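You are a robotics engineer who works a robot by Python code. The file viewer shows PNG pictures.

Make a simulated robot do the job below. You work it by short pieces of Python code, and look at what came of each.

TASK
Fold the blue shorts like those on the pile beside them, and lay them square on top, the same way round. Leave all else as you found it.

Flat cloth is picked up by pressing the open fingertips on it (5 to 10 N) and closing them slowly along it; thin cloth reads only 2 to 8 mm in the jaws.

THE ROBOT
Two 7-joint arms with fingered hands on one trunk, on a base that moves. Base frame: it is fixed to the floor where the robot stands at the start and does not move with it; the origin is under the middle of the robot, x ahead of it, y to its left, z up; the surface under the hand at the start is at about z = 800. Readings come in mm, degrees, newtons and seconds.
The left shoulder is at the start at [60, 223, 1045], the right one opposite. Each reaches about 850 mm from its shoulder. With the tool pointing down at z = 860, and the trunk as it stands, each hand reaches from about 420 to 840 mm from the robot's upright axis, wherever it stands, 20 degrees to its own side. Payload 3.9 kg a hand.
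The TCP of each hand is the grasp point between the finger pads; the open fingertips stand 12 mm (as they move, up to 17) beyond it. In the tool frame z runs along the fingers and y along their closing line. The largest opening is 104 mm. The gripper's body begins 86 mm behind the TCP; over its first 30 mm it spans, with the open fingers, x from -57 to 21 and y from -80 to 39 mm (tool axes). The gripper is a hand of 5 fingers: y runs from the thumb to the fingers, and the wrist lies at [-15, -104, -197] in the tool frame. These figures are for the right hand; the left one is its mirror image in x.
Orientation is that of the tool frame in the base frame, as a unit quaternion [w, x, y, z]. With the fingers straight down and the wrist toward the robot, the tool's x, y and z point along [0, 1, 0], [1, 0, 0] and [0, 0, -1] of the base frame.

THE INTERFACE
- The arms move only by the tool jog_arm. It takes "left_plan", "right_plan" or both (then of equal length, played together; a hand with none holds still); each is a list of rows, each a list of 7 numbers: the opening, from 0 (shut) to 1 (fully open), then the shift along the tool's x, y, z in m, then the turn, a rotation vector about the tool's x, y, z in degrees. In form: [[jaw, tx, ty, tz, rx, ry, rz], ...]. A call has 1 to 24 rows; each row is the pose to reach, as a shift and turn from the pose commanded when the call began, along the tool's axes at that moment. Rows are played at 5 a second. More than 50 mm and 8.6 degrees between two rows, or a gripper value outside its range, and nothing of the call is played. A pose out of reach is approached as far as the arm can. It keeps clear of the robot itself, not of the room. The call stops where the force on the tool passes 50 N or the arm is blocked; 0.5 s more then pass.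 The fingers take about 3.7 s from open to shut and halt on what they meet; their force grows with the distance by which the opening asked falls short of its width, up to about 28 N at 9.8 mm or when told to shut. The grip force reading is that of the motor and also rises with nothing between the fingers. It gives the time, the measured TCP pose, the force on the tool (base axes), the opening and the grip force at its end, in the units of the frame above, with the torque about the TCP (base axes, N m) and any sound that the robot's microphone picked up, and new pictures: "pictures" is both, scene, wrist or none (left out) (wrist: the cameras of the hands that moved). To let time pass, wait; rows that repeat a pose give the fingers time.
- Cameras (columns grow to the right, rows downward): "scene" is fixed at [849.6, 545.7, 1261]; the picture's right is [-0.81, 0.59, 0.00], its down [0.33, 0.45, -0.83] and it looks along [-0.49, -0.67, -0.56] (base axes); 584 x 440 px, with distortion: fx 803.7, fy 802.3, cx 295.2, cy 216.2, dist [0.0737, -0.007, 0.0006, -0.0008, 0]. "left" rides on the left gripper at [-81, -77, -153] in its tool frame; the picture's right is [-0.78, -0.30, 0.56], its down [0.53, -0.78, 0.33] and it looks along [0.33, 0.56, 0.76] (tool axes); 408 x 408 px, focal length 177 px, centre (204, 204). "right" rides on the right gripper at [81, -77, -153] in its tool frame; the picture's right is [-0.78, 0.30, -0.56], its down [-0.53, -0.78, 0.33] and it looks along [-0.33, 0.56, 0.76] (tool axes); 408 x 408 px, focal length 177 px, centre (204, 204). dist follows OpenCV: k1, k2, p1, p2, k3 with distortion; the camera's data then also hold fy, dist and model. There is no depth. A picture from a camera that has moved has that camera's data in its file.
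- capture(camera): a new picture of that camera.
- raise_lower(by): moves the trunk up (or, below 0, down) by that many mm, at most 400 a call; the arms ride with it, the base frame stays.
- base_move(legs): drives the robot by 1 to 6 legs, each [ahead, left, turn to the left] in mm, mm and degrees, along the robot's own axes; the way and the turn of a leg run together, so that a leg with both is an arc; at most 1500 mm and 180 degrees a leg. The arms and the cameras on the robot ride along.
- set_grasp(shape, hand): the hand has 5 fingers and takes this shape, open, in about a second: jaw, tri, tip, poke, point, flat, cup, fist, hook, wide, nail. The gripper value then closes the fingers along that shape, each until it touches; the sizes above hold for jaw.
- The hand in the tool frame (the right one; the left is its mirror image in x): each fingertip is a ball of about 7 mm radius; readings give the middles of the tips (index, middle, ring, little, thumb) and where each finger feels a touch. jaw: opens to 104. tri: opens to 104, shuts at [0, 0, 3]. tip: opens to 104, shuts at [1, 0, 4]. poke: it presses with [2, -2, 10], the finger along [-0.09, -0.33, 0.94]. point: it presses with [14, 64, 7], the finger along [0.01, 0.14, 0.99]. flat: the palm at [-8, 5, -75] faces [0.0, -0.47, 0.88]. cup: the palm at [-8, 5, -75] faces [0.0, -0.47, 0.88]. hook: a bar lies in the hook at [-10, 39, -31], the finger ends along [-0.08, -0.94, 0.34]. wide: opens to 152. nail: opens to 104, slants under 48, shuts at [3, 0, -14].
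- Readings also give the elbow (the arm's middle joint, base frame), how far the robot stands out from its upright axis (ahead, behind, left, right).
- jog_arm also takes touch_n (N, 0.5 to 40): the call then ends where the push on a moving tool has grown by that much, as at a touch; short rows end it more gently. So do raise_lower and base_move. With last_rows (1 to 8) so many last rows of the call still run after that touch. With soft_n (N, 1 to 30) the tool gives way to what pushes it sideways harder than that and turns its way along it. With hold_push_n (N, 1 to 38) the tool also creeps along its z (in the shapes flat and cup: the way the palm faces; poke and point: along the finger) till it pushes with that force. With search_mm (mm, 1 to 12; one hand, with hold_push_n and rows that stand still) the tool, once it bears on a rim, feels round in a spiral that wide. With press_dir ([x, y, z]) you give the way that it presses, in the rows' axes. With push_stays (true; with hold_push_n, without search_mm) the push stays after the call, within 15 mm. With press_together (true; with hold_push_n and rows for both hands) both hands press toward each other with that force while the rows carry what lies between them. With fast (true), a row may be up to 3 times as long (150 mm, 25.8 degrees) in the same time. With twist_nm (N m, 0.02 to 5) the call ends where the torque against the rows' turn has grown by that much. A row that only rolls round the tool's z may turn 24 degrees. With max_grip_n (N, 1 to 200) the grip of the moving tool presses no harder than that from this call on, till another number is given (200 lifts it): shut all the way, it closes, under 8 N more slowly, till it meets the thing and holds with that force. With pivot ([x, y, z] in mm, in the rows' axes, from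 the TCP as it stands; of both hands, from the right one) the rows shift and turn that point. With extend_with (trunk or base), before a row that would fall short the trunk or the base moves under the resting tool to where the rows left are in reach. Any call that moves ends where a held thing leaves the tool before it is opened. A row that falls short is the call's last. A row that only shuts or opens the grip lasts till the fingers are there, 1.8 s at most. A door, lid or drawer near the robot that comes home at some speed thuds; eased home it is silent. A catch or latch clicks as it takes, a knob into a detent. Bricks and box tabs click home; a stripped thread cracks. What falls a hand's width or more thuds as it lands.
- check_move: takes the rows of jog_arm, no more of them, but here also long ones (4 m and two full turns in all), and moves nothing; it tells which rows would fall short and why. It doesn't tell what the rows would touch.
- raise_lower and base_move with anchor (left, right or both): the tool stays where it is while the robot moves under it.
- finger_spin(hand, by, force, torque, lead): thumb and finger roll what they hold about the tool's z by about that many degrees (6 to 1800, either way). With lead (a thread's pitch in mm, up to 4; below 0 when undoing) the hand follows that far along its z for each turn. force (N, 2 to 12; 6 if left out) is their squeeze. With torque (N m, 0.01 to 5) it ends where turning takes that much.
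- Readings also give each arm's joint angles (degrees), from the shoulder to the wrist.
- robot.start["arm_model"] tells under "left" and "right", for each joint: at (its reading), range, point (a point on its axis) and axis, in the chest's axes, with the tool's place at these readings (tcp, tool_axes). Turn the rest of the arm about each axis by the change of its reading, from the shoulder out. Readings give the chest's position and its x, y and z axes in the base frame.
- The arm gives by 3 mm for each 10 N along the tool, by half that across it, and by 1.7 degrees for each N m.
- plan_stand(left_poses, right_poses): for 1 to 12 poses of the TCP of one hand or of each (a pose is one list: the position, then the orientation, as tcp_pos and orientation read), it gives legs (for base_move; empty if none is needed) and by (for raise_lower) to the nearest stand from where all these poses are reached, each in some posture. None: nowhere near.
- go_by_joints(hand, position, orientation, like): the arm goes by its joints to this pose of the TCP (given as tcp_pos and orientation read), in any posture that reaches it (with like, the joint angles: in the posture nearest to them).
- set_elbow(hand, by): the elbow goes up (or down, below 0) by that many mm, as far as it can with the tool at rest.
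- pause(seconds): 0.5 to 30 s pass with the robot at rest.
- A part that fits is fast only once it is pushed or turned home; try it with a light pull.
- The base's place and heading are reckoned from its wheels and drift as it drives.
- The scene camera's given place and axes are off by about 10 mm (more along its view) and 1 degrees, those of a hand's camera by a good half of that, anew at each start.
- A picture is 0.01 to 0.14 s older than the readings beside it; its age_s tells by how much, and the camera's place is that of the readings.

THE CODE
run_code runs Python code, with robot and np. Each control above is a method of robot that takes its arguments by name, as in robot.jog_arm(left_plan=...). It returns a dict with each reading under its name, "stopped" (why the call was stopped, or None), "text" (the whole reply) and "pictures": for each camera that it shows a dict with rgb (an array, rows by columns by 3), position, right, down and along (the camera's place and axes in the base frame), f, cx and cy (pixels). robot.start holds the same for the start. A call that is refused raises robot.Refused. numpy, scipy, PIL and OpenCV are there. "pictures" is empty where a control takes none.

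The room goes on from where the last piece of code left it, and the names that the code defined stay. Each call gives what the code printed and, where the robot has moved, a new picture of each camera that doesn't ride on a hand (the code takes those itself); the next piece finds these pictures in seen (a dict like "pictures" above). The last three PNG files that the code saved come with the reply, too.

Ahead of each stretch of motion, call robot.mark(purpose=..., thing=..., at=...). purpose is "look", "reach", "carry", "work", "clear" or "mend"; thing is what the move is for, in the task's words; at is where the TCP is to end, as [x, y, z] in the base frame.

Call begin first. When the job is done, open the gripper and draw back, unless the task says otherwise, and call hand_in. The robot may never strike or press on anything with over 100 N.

Request:
begin()

```text
The code runs in /workdir/runs/start0.
time_s: 0.0
left_tcp_pos: [469.2, 319.9, 921.5]
left_orientation: [-0.001, 0.706, 0.708, -0.001]
left_ft_force: [0.0, 0.0, 0.0]
left_ft_torque: [0.0, 0.0, 0.0]
left_width: 103.8
left_finger_force: 0.1
left_shape: jaw
left_fingertips: [[-5.8, 58.2, 2.6], [10.6, 58.7, 3.6], [28.0, 59.9, -0.4], [43.2, 57.2, -18.8], [-0.9, -59.5, 2.1]]
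left_joint angles: [52.9, 57.5, -13.9, 124.1, 59.1, -102.5, 36.5]
left_elbow: [197.0, 497.0, 926.0]
right_tcp_pos: [549.0, -94.3, 935.9]
right_orientation: [0.001, 0.707, 0.707, -0.002]
right_ft_force: [0.0, 0.0, 0.0]
right_ft_torque: [0.0, 0.0, 0.0]
right_width: 103.8
right_finger_force: 0.1
right_shape: jaw
right_fingertips: [[6.1, 57.5, 2.7], [-10.2, 58.5, 5.1], [-27.7, 59.4, 0.2], [-42.5, 57.5, -18.3], [-0.4, -59.3, 2.3]]
right_joint angles: [91.6, 29.9, -62.7, 106.6, -127.0, 100.7, -116.5]
right_elbow: [351.0, -371.0, 1011.0]
trunk travel left (down, up): [-170.0, 221.0]
robot x, y, heading: [-1.1, -2.0, -0.1]
stands out: [620.0, 420.0, 580.0, 440.0]
chest position: [22.6, 1.1, 1051.3]
chest axes: [[0.9844, -0.0002, -0.1761], [0.0, 1.0, -0.001], [0.1761, 0.001, 0.9844]]
at 0 s; pictures: scene
```

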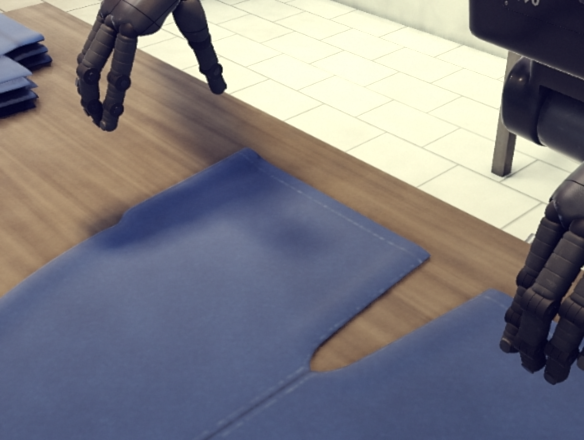

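```python
from PIL import Image
import json
print(robot.start.keys())
for k,v in robot.start.items():
    if k not in('pictures','text'): print(k, v)
P={}
for c in ['scene','left','right']:
    r=robot.capture(camera=c)
    p=r['pictures'][c]
    P[c]=p
    print(c,{k:v for k,v in p.items() if k!='rgb'})
    im=Image.fromarray(p['rgb']); im=im.resize((im.width*2,im.height*2),Image.LANCZOS); im.save(f'{c}0.png')
```

```text
dict_keys(['stopped', 'text', 'time_s', 'left_tcp_pos', 'left_orientation', 'left_ft_force', 'left_ft_torque', 'left_width', 'left_finger_force', 'left_shape', 'left_fingertips', 'left_joint angles', 'left_elbow', 'right_tcp_pos', 'right_orientation', 'right_ft_force', 'right_ft_torque', 'right_width', 'right_finger_force', 'right_shape', 'right_fingertips', 'right_joint angles', 'right_elbow', 'trunk travel left (down, up)', 'robot x, y, heading', 'stands out', 'chest position', 'chest axes', 'pictures', 'arm_model'])
stopped None
time_s 0.0
left_tcp_pos [469.2, 319.9, 921.5]
left_orientation [-0.001, 0.706, 0.708, -0.001]
left_ft_force [0.0, 0.0, 0.0]
left_ft_torque [0.0, 0.0, 0.0]
left_width 103.8
left_finger_force 0.1
left_shape jaw
left_fingertips [[-5.8, 58.2, 2.6], [10.6, 58.7, 3.6], [28.0, 59.9, -0.4], [43.2, 57.2, -18.8], [-0.9, -59.5, 2.1]]
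left_joint angles [52.9, 57.5, -13.9, 124.1, 59.1, -102.5, 36.5]
left_elbow [197.0, 497.0, 926.0]
right_tcp_pos [549.0, -94.3, 935.9]
right_orientation [0.001, 0.707, 0.707, -0.002]
right_ft_force [0.0, 0.0, 0.0]
right_ft_torque [0.0, 0.0, 0.0]
right_width 103.8
right_finger_force 0.1
right_shape jaw
right_fingertips [[6.1, 57.5, 2.7], [-10.2, 58.5, 5.1], [-27.7, 59.4, 0.2], [-42.5, 57.5, -18.3], [-0.4, -59.3, 2.3]]
right_joint angles [91.6, 29.9, -62.7, 106.6, -127.0, 100.7, -116.5]
right_elbow [351.0, -371.0, 1011.0]
trunk travel left (down, up) [-170.0, 221.0]
robot x, y, heading [-1.1, -2.0, -0.1]
stands out [620.0, 420.0, 580.0, 440.0]
chest position [22.6, 1.1, 1051.3]
chest axes [[0.9844, -0.0002, -0.1761], [0.0, 1.0, -0.001], [0.1761, 0.001, 0.9844]]
arm_model {'left': {'at': [52.92, 57.47, -13.91, 124.14, 59.12, -102.48, 36.5], 'range': [[-66.0, 170.0], [-23.0, 147.0], [-147.0, 147.0], [2.0, 144.0], [-164.0, 164.0], [-115.0, 115.0], [-172.0, 172.0]], 'point': [[37.8, 152.5, 0.5], [37.8, 222.0, 0.6], [80.0, 304.9, -31.1], [193.4, 495.7, -92.0], [245.3, 452.0, -20.1], [322.6, 332.6, 128.3], [363.0, 332.7, 90.9]], 'axis': [[0.0002, -1.0, -0.001], [0.6013, -0.0007, 0.799], [-0.4295, -0.8435, 0.3225], [0.5094, -0.5212, -0.6847], [-0.3761, 0.5809, -0.7219], [-0.4028, -0.8041, -0.4372], [-0.7335, -0.0022, 0.6797]], 'slides': [False, False, False, False, False, False, False], 'tcp': [460.3, 318.1, -47.4], 'tool_axes': [[-0.0018, 1.0, 0.0012], [0.9843, 0.0016, 0.1767], [0.1767, 0.0015, -0.9843]]}, 'right': {'at': [91.58, 29.87, -62.66, 106.61, -127.01, 100.66, -116.47], 'range': [[-66.0, 170.0], [-23.0, 147.0], [-147.0, 147.0], [2.0, 144.0], [-164.0, 164.0], [-115.0, 115.0], [-172.0, 172.0]], 'point': [[37.9, -154.6, 0.2], [37.9, -224.1, 0.1], [123.1, -273.0, 2.6], [330.5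, -371.8, 17.8], [365.3, -291.8, 64.1], [398.8, -110.8, 155.9], [439.1, -110.9, 118.5]], 'axis': [[0.0002, -1.0, -0.001], [0.0295, 0.001, -0.9996], [0.8669, -0.4978, 0.0251], [-0.2547, -0.3992, 0.8808], [0.1628, 0.8801, 0.446], [-0.6079, 0.4455, -0.6573], [0.7336, -0.0015, -0.6796]], 'slides': [False, False, False, False, False, False, False], 'tcp': [536.5, -96.1, -19.8], 'tool_axes': [[0.0009, 1.0, -0.0013], [0.9842, -0.0007, 0.1769], [0.1769, -0.0014, -0.9842]]}}
scene {'position': array([ 849.6,  545.7, 1261. ]), 'right': array([-0.8089,  0.588 ,  0.    ]), 'down': array([ 0.3301,  0.4541, -0.8275]), 'along': array([-0.4866, -0.6694, -0.5614]), 'f': 803.7, 'cx': 295.2, 'cy': 216.2, 'fy': 802.3, 'dist': array([ 0.0737, -0.007 ,  0.0006, -0.0008,  0.    ]), 'model': 'radial', 'age_s': 0.05}
left {'position': array([ 393.3,  238.7, 1073.7]), 'right': array([-0.2952, -0.7764, -0.5569]), 'down': array([-0.7777,  0.5338, -0.3319]), 'along': array([ 0.555 ,  0.3351, -0.7614]), 'f': 176.9, 'cx': 204.0, 'cy': 204.0, 'age_s': 0.022}
right {'position': array([ 472.6,  -11.7, 1088.3]), 'right': array([ 0.2955, -0.7748,  0.5589]), 'down': array([-0.7774, -0.5351, -0.3307]), 'along': array([ 0.5553, -0.3367, -0.7605]), 'f': 176.9, 'cx': 204.0, 'cy': 204.0, 'age_s': 0.047}
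at 0 s; pictures: scene0.png, left0.png, right0.png
```

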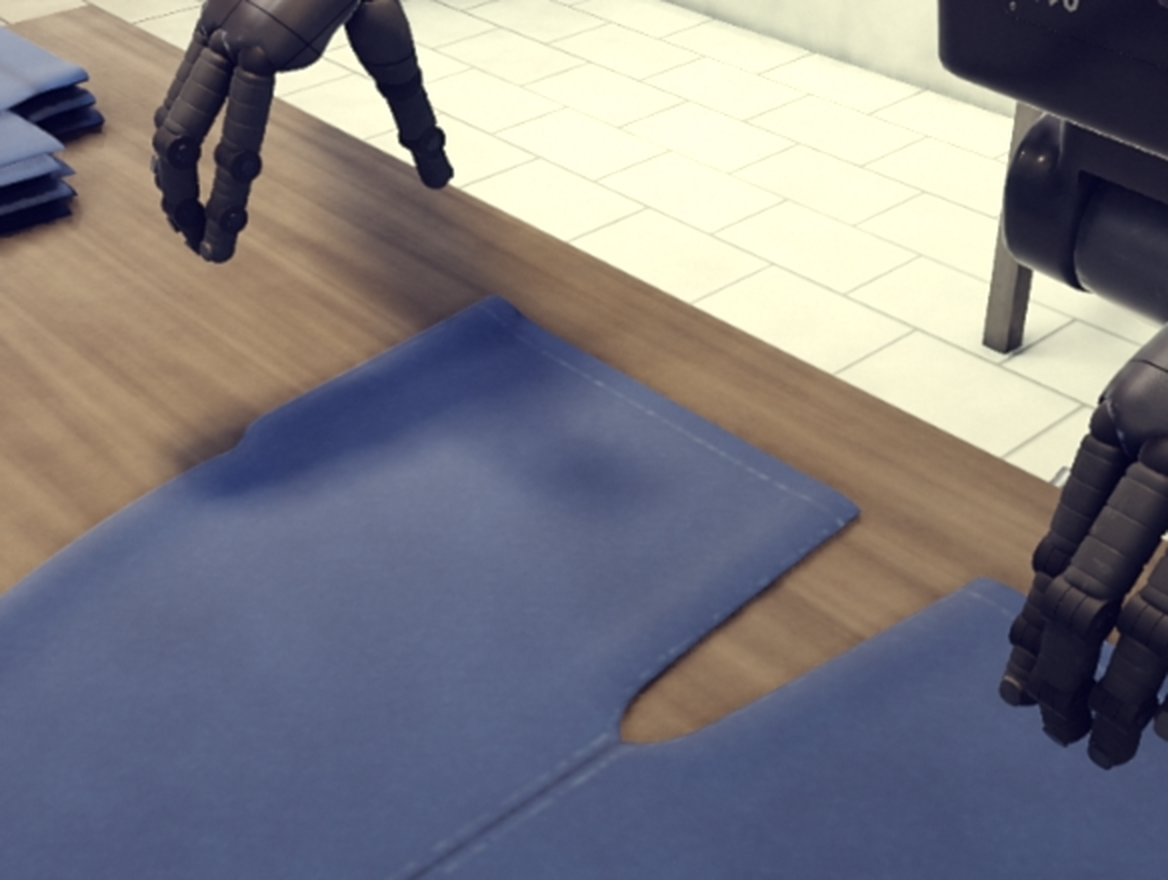

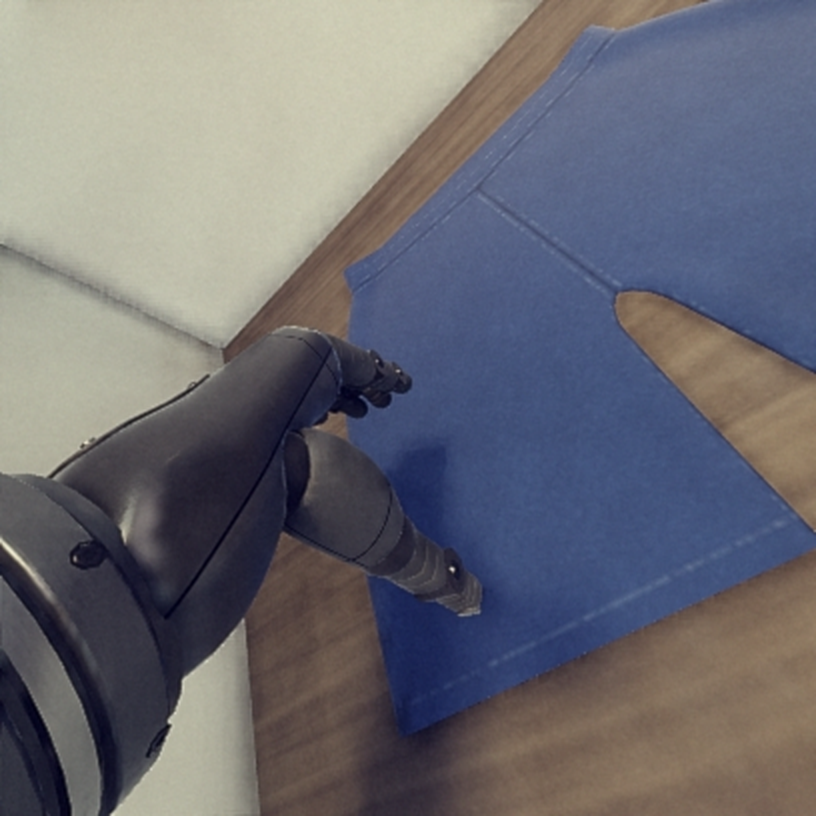

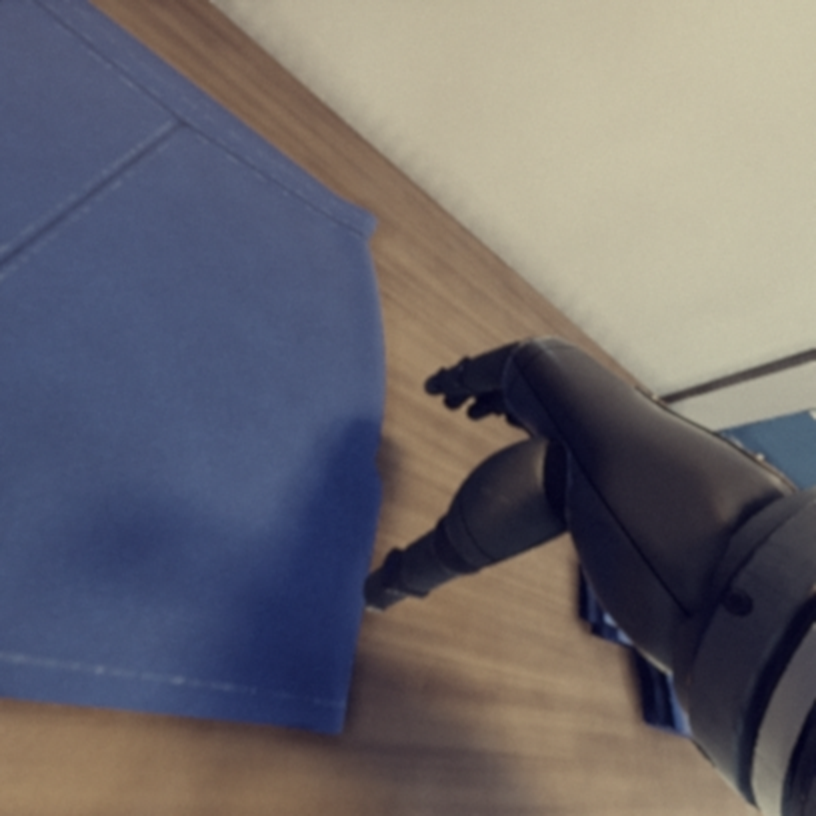

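```python
import cv2
from scipy.spatial.transform import Rotation as Rot
from PIL import ImageDraw
def proj(p,X):
    X=np.asarray(X,float); d=X-p['position']
    z=d@p['along']; x=d@p['right']/z; y=d@p['down']/z
    if 'dist' in p and p.get('dist') is not None:
        k1,k2,p1,p2,k3=p['dist']; r2=x*x+y*y; k=1+k1*r2+k2*r2**2+k3*r2**3
        x,y=x*k+2*p1*x*y+p2*(r2+2*x*x), y*k+p1*(r2+2*y*y)+2*p2*x*y
    return np.stack([p['f']*x+p['cx'],p.get('fy',p['f'])*y+p['cy']],-1),z
def ray(p,u,v):
    if 'dist' in p and p.get('dist') is not None:
        K=np.array([[p['f'],0,p['cx']],[0,p.get('fy',p['f']),p['cy']],[0,0,1]])
        x,y=cv2.undistortPoints(np.array([[[u,v]]],float),K,np.array(p['dist']))[0,0]
    else: x=(u-p['cx'])/p['f']; y=(v-p['cy'])/p['f']
    d=p['along']+x*p['right']+y*p['down']; return d/np.linalg.norm(d)
def hit(p,u,v,z=800):
    d=ray(p,u,v); return p['position']+d*(z-p['position'][2])/d[2]
def ortho(p,xr=(250,1000),yr=(-600,550),z=800,s=1.0,grid=True,gain=1.0):
    xs=np.arange(xr[1],xr[0],-1/s); ys=np.arange(yr[1],yr[0],-1/s)
    Y,X=np.meshgrid(ys,xs); W=np.stack([X,Y,np.full_like(X,z)],-1)
    uv,zz=proj(p,W); d=W-p['position']
    bad=(zz<1)|(np.hypot(d@p['right'],d@p['down'])>2.2*zz)
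    uv[bad]=-100
    o=cv2.remap(p['rgb'],uv[...,0].astype('f4'),uv[...,1].astype('f4'),cv2.INTER_CUBIC)
    o=np.clip(o*gain,0,255).astype('u1')
    im=Image.fromarray(o)
    if grid:
        D=ImageDraw.Draw(im,'RGBA'); st=100 if s<1.5 else 50
        for x in range(int(np.ceil(xr[0]/st))*st,xr[1],st):
            D.line([(0,(xr[1]-x)*s),(im.width,(xr[1]-x)*s)],fill=(255,255,0,70)); D.text((2,(xr[1]-x)*s),str(x),fill=(255,0,0))
        for y in range(int(np.ceil(yr[0]/st))*st,yr[1],st):
            D.line([((yr[1]-y)*s,0),((yr[1]-y)*s,im.height)],fill=(255,255,0,70)); D.text(((yr[1]-y)*s+2,2),str(y),fill=(255,0,0))
    return im
for c in P: ortho(P[c]).save(f'o_{c}.png')
```

```text
at 0 s; pictures: o_scene.png, o_left.png, o_right.png
```

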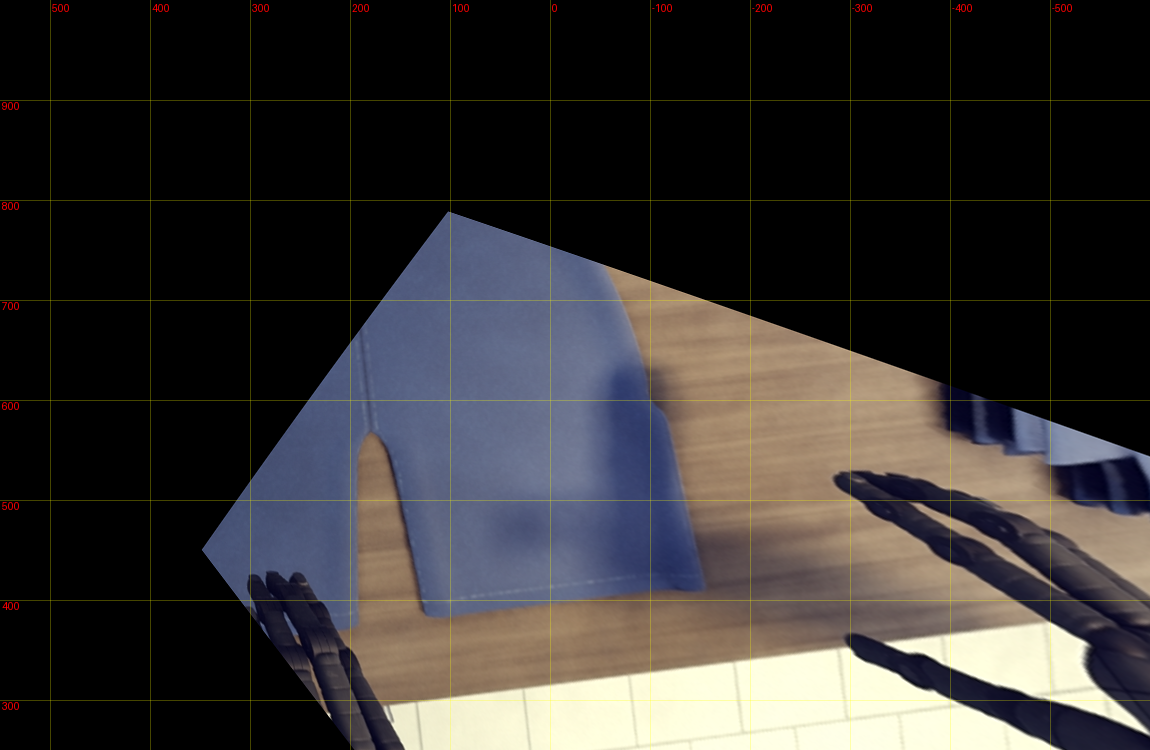

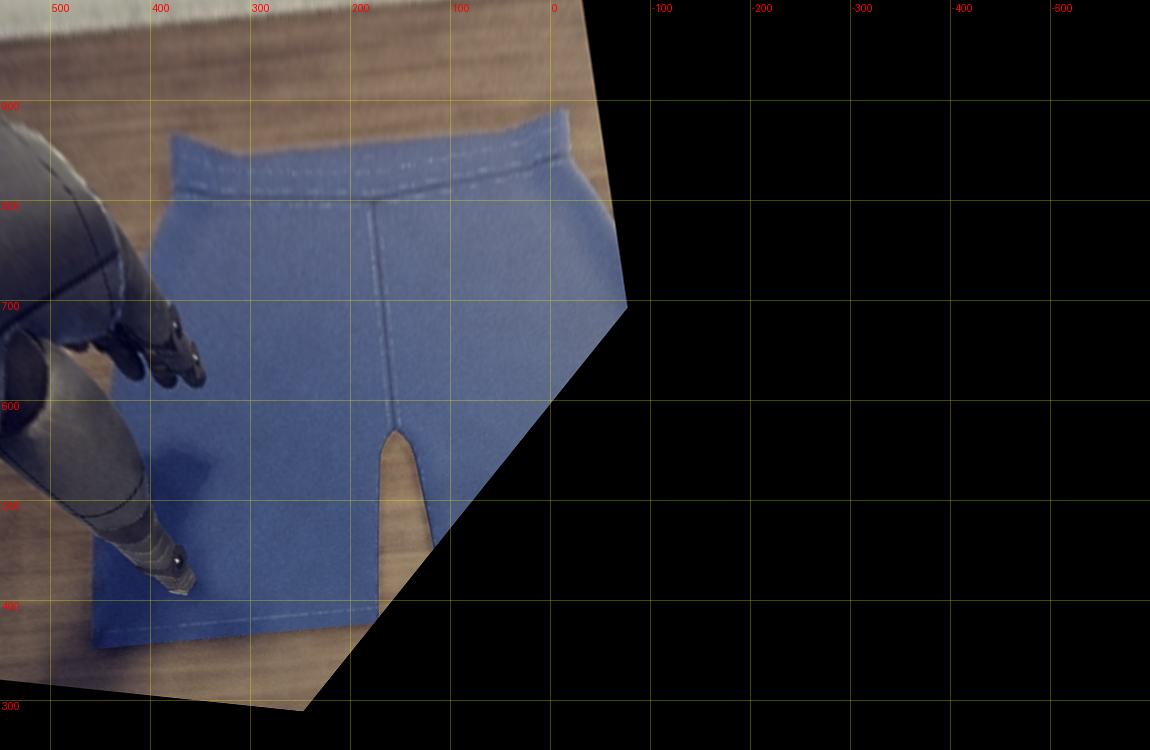

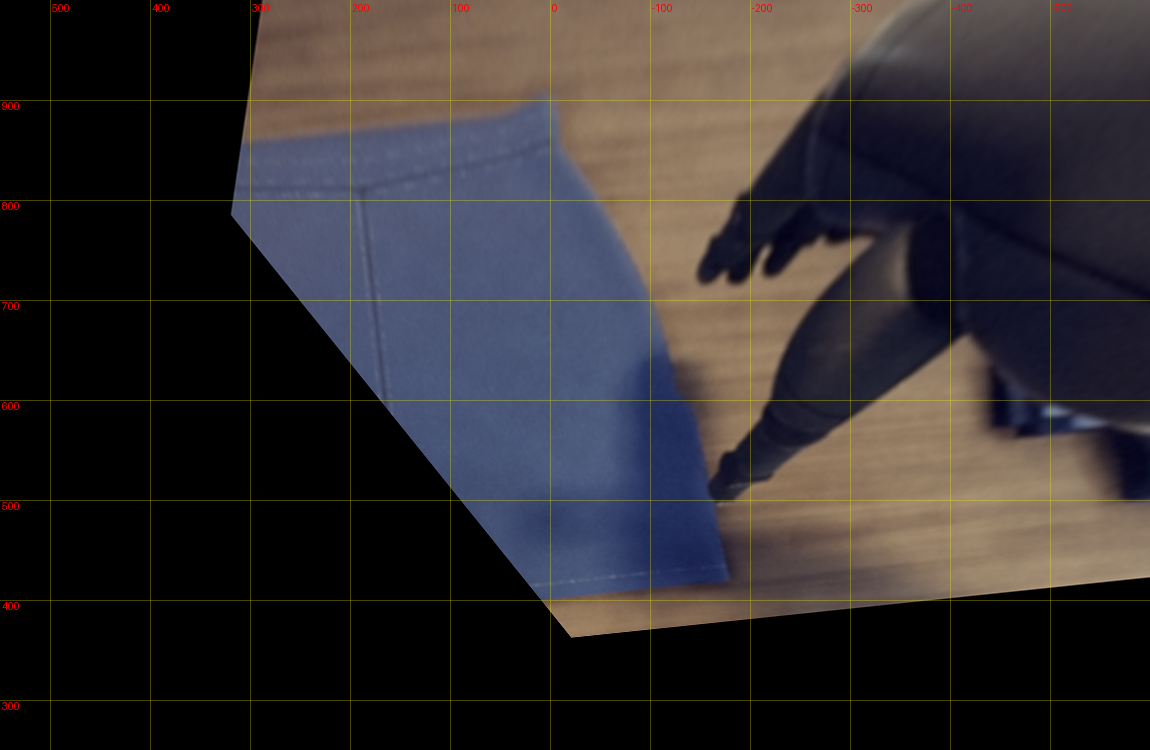

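```python
def crop(p,box,s,name,gamma=1.0):
    im=Image.fromarray((255*(p['rgb']/255.)**gamma).astype('u1')).crop(box); im=im.resize((im.width*s,im.height*s),Image.BICUBIC); im.save(name)
crop(P['scene'],(0,0,120,130),8,'a.png',0.6)
crop(P['right'],(270,190,408,408),5,'b.png',0.6)
```

```text
at 0 s; pictures: a.png, b.png
```

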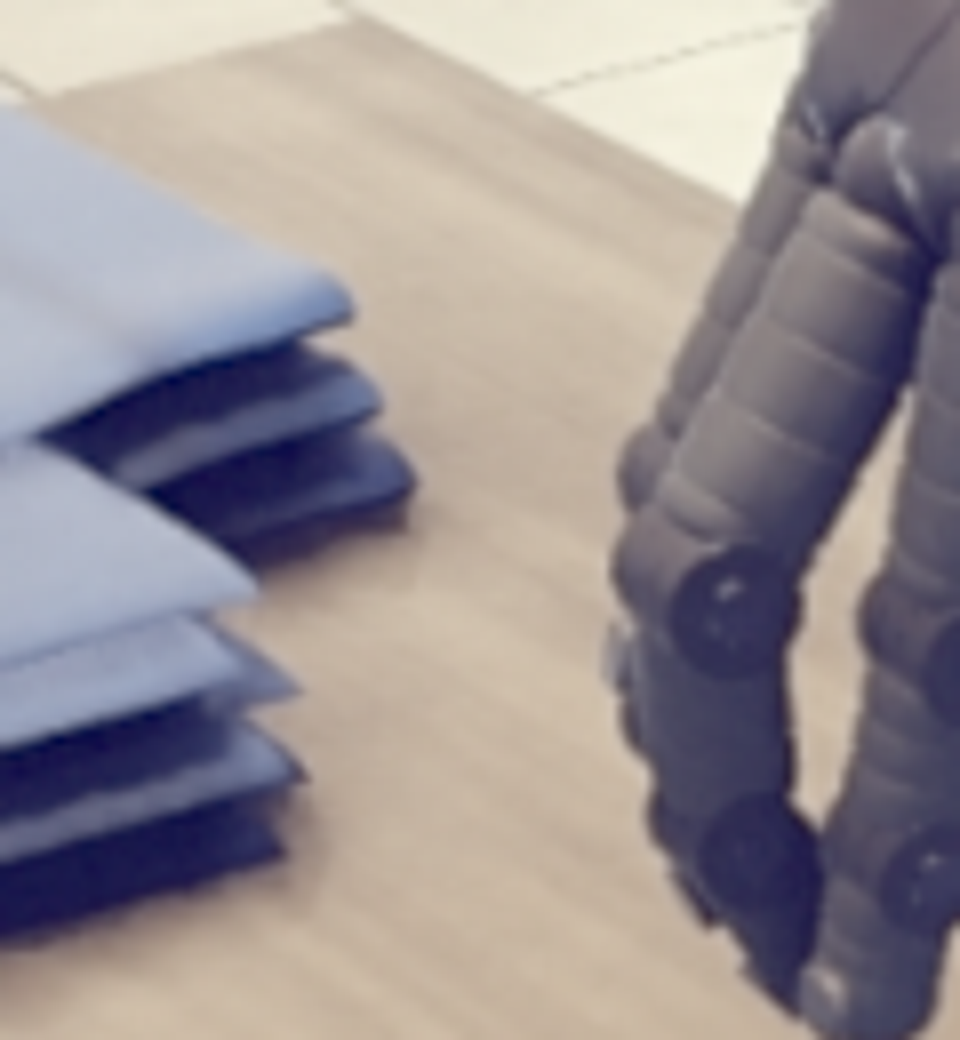

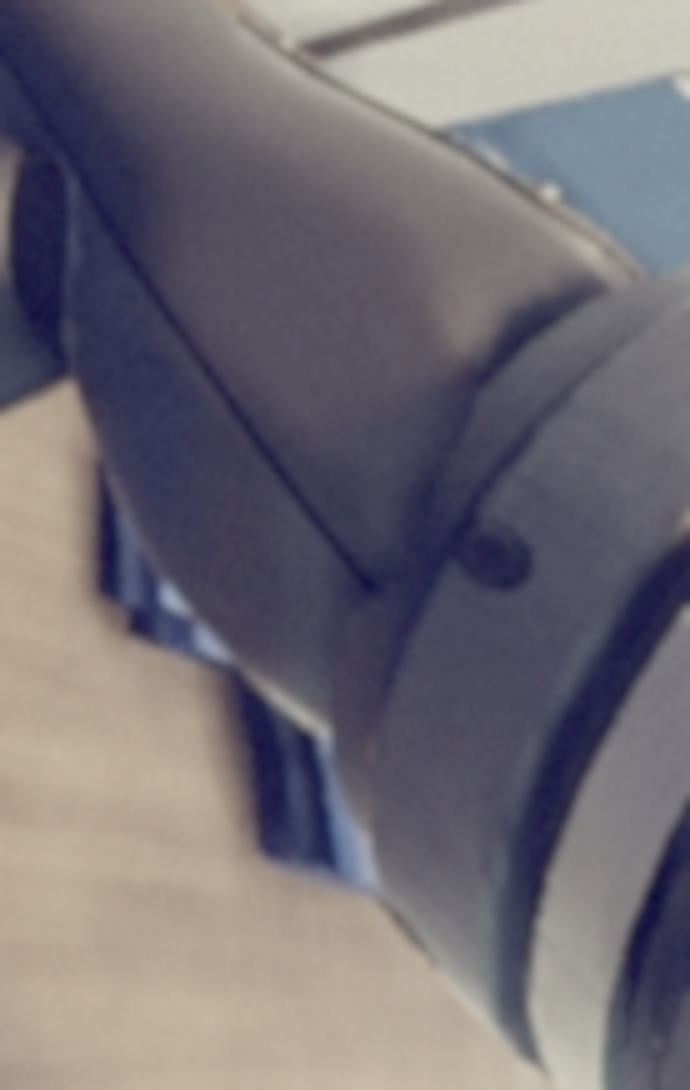

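```python
from scipy.spatial.transform import Slerp
S=dict(robot.start)
def upd(r):
    for k,v in r.items():
        if k not in ('pictures',): S[k]=v
    return r
def q2R(q): return Rot.from_quat([q[1],q[2],q[3],q[0]])
def R2q(R): x,y,z,w=R.as_quat(); return [w,x,y,z]
R0=Rot.from_matrix(np.array([[0,1,0],[1,0,0],[0,0,-1]]).T)
def RD(yaw=0,pitch=0,roll=0):
    # yaw about base z; pitch>0: fingers point forward (away from wrist side); roll about the hand's forward axis
    return Rot.from_euler('z',yaw,degrees=True)*Rot.from_euler('x',roll,degrees=True)*Rot.from_euler('y',-pitch,degrees=True)*R0
def pose(h): return np.array(S[h+'_tcp_pos'],float), q2R(S[h+'_orientation'])
def rows(h,way,base=None):
    p0,Q0=base if base is not None else pose(h)
    out=[]
    for p,R,j in way:
        t=Q0.inv().apply(np.array(p,float)-p0)/1000; rv=(Q0.inv()*R).as_rotvec(degrees=True)
        out.append([float(np.clip(j,0,1)),*map(float,t),*map(float,rv)])
    return out
def line(p0,Q0,j0,p1,Q1,j1,n=None,step=45,astep=8):
    p0=np.array(p0,float);p1=np.array(p1,float)
    if n is None: n=max(1,int(np.ceil(max(np.linalg.norm(p1-p0)/step,np.degrees((Q0.inv()*Q1).magnitude())/astep))))
    sl=Slerp([0,1],Rot.concatenate([Q0,Q1]))
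    return [(p0+(p1-p0)*t,sl(t),j0+(j1-j0)*t) for t in np.arange(1,n+1)/n]
def campose(h,p,R):
    sg=1 if h=='right' else -1
    c=P[h]; p0=np.array(robot.start[h+'_tcp_pos']); Q0=q2R(robot.start[h+'_orientation'])
    T=R*Q0.inv()
    return dict(position=np.array(p)+T.apply(c['position']-p0),right=T.apply(c['right']),down=T.apply(c['down']),along=T.apply(c['along']),f=c['f'],cx=204,cy=204,rgb=c['rgb'])
def show(r,hs=('left','right')):
    print('stopped',r.get('stopped'),'t',r.get('time_s'))
    for h in hs:
        if h+'_tcp_pos' in r: print(h,r[h+'_tcp_pos'],r[h+'_orientation'],'F',r[h+'_ft_force'],'w',r[h+'_width'],'g',r[h+'_finger_force'],'J',r[h+'_joint angles'],'elb',r[h+'_elbow'])
    print('base',r.get('robot x, y, heading'),'chest',r.get('chest position'),r.get('trunk travel left (down, up)'))
tp=[520,-640,1060]; tR=RD(-25,-10)
c=campose('right',tp,tR)
im=Image.fromarray(P['right']['rgb']).resize((816,816)); D=ImageDraw.Draw(im)
box=np.array([[490,-420,850],[490,-730,850],[820,-730,850],[820,-420,850],[490,-420,850]])
D.line([tuple(x) for x in proj(c,box)[0]*2],fill='red',width=2); im.save('a.png')
way=line(*pose('right'),1,tp,tR,1)
print(len(way),robot.check_move(right_plan=rows('right',way))['text'])
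print(hit(P['scene'],45,2))
```

```text
13 right hand would fall short: row 13 (row 13: joint 7 at its end (1 is at the shoulder); short by 27.0 mm and 1.0 degrees; another posture of the arm reaches the last pose; with extend_with the robot looks for a place from which the rows are in reach)
right fingertips at the last pose, as now bent (base frame): [[572.0, -660.0, 1047.0], [566.0, -675.0, 1046.0], [559.0, -691.0, 1050.0], [554.0, -705.0, 1069.0], [465.0, -616.0, 1068.0]]
[ 412.82508414 -757.91806654  800.        ]
at 0 s; pictures: scene, a.png
```

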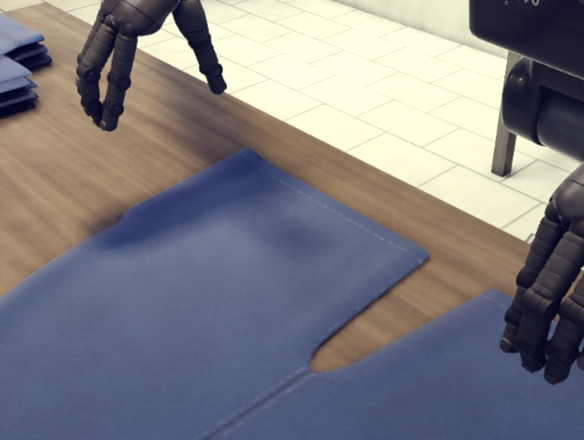

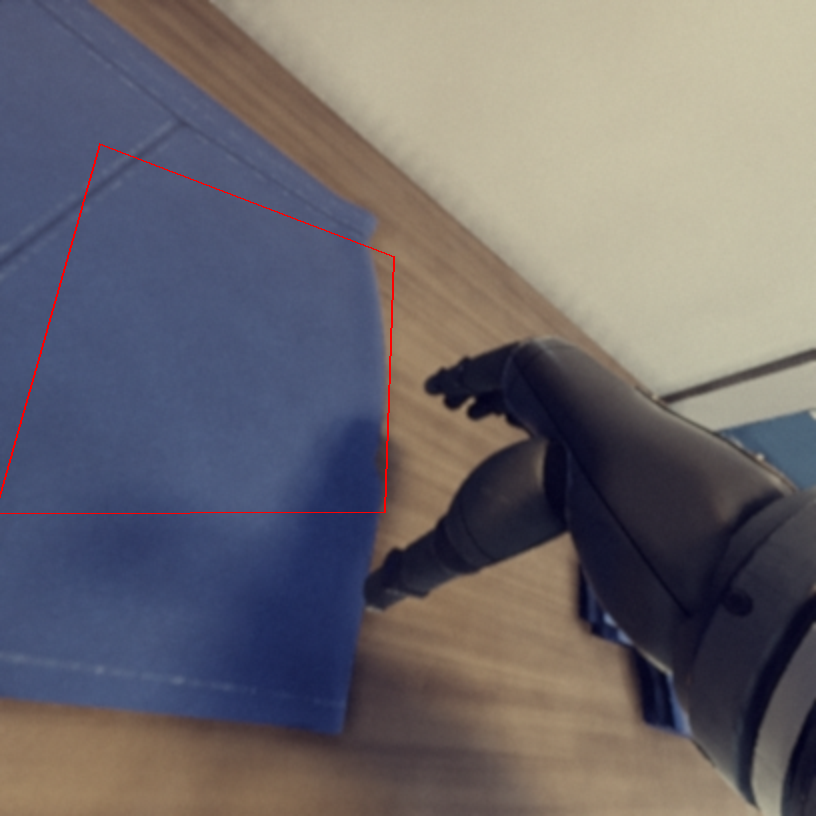

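```python
im=Image.fromarray(P['right']['rgb']).resize((816,816)); D=ImageDraw.Draw(im)
box=np.array([[490,-420,850],[490,-720,850],[820,-720,850],[820,-420,850],[490,-420,850]])
for col,(tp,y,pi,ro) in zip(['red','lime','yellow','white'],[([540,-560,1040],-25,-10,0),([540,-540,1040],-40,-5,0),([540,-580,1030],-20,0,0),([540,-500,1040],-30,0,-15)]):
    tR=RD(y,pi,ro); c=campose('right',tp,tR)
    D.line([tuple(x) for x in proj(c,box)[0]*2],fill=col,width=2)
    way=line(*pose('right'),1,tp,tR,1)
    print(col,len(way),robot.check_move(right_plan=rows('right',way))['text'].split('\n')[0])
im.save('a.png')
```

```text
red 11 every row is in reach
lime 11 every row is in reach
yellow 11 every row is in reach
white 10 every row is in reach
at 0 s; pictures: scene, a.png
```

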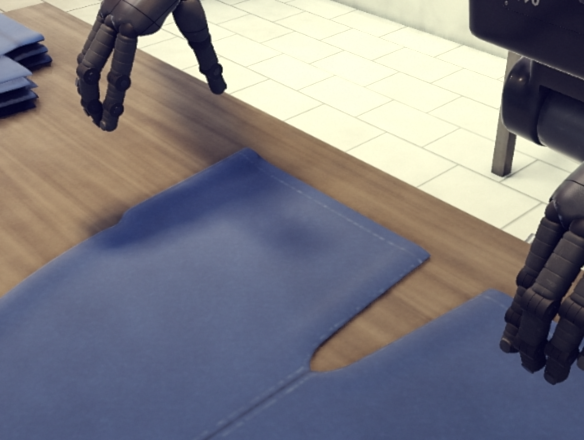

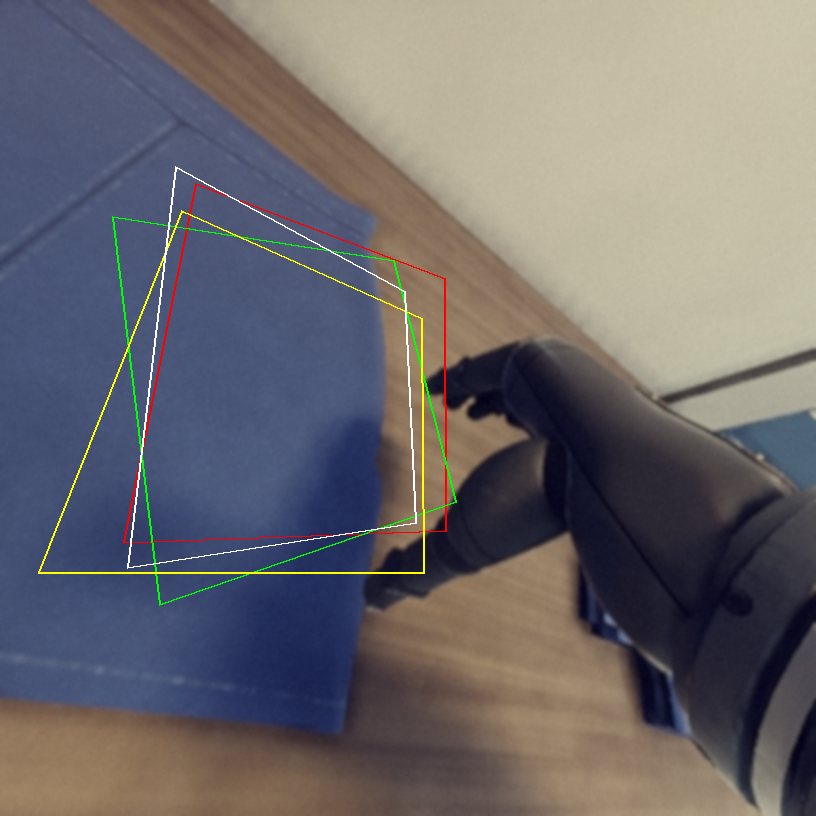

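```python
tp=[540,-530,1015]; tR=RD(-30,0,-15)
robot.mark(purpose='look',thing='the pile of folded shorts',at=tp)
way=line(*pose('right'),1,tp,tR,1)
r=upd(robot.jog_arm(right_plan=rows('right',way),pictures='wrist')); show(r)
V1=robot.capture(camera='right')['pictures']['right']
crop(V1,(0,0,408,408),3,'a.png',0.8)
ortho(V1,(350,950),(-850,-250),z=850,s=1.8,gain=1.3).save('b.png')
```

```text
stopped None t 3.1
left [469.5, 318.5, 922.0] [-0.001, 0.706, 0.708, -0.001] F [0.3, 0.3, 0.1] w 103.8 g 0.1 J [53.1, 57.4, -14.0, 123.9, 59.1, -102.5, 36.4] elb [197.0, 496.0, 926.0]
right [539.0, -531.0, 1014.5] [0.065, 0.859, 0.494, -0.113] F [0.0, 0.3, -0.2] w 103.8 g 0.0 J [100.9, 65.3, -60.1, 85.1, -129.6, 100.9, -149.4] elb [212.0, -513.0, 1057.0]
base [-1.1, -2.0, -0.1] chest [22.1, -0.4, 1051.3] [-170.0, 221.0]
at 3 s; pictures: scene, a.png, b.png
```

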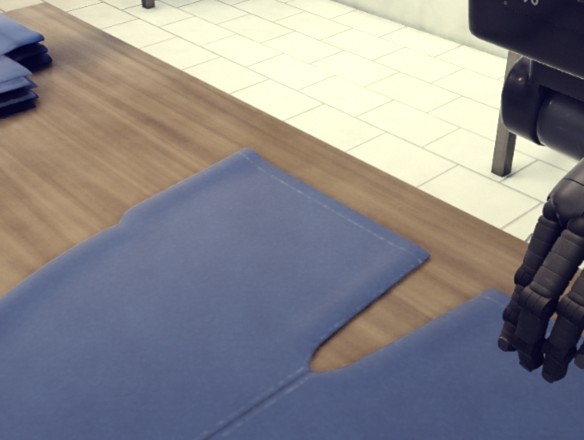

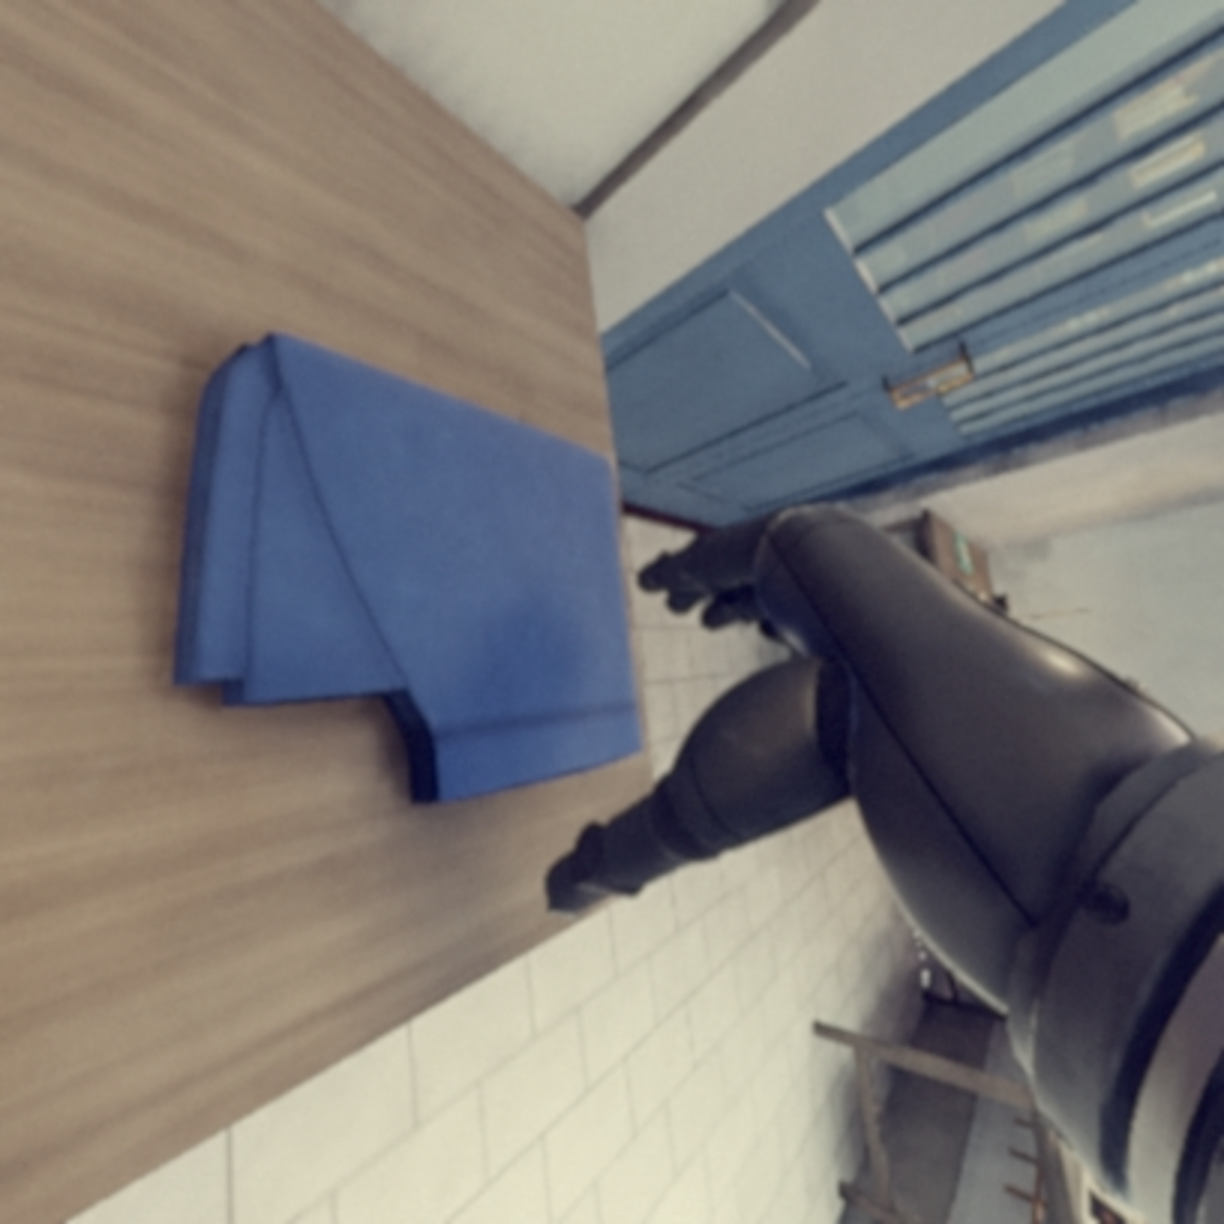

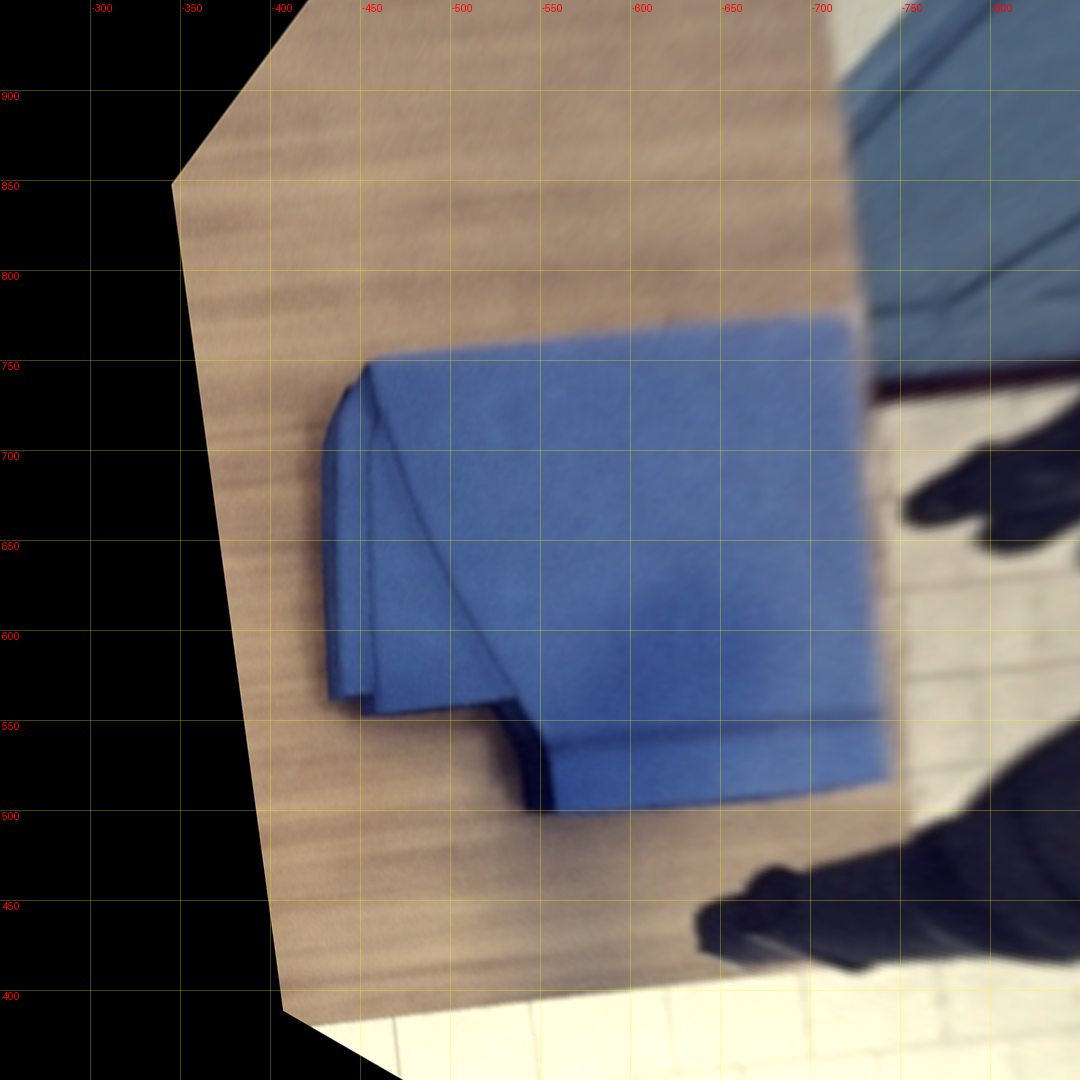

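```python
Sc1=robot.capture(camera='scene')['pictures']['scene']
crop(Sc1,(440,0,584,260),4,'a.png',0.5)
crop(V1,(45,95,235,280),6,'b.png',0.8)
for (u,v) in [(470,5),(472,35),(503,100),(507,128),(584,75),(584,160)]:
    d=ray(Sc1,u,v); print((u,v),[np.round(Sc1['position']+d*(y-Sc1['position'][1])/d[1]) for y in (-150,-100,-50,0,60)])
def PS(p,R): return [*map(float,p),*map(float,R2q(R))]
for L,Rr in [([PS([857,4,812],RD(0))],[PS([448,-147,812],RD(60))]),([PS([825,363,812],RD(-30))],[PS([397,441,812],RD(60))]),([PS([950,200,812],RD(0))],None),([PS([1050,200,812],RD(0))],None)]:
    try:
        r=robot.plan_stand(left_poses=L,right_poses=Rr) if Rr else robot.plan_stand(left_poses=L)
        print(r['text'])
    except robot.Refused as e: print('ref',e)
```

```text
(470, 5) [array([  63., -150.,  898.]), array([ 119., -100.,  924.]), array([176., -50., 950.]), array([233.,   0., 976.]), array([ 300.,   60., 1007.])]
(472, 35) [array([  51., -150.,  854.]), array([ 109., -100.,  884.]), array([166., -50., 913.]), array([223.,   0., 942.]), array([292.,  60., 977.])]
(503, 100) [array([ -35., -150.,  734.]), array([  28., -100.,  772.]), array([ 92., -50., 810.]), array([156.,   0., 848.]), array([232.,  60., 893.])]
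(507, 128) [array([ -55., -150.,  681.]), array([  10., -100.,  723.]), array([ 75., -50., 764.]), array([140.,   0., 806.]), array([218.,  60., 856.])]
(584, 75) [array([-223., -150.,  723.]), array([-146., -100.,  762.]), array([-69., -50., 800.]), array([  8.,   0., 839.]), array([101.,  60., 885.])]
(584, 160) [array([-280., -150.,  548.]), array([-198., -100.,  599.]), array([-117.,  -50.,  650.]), array([-36.,   0., 702.]), array([ 61.,  60., 763.])]
legs: [[150.0, -75.0, 0.0], [0.0, 0.0, -15.0]]
by: 0.0
legs: [[150.0, 225.0, 0.0], [0.0, 0.0, -15.0]]
by: 0.0
legs: [[225.0, -75.0, 0.0], [0.0, 0.0, -15.0]]
by: 0.0
legs: [[150.0, 150.0, 0.0], [0.0, 0.0, -60.0]]
by: 0.0
at 3 s; pictures: scene, a.png, b.png
```

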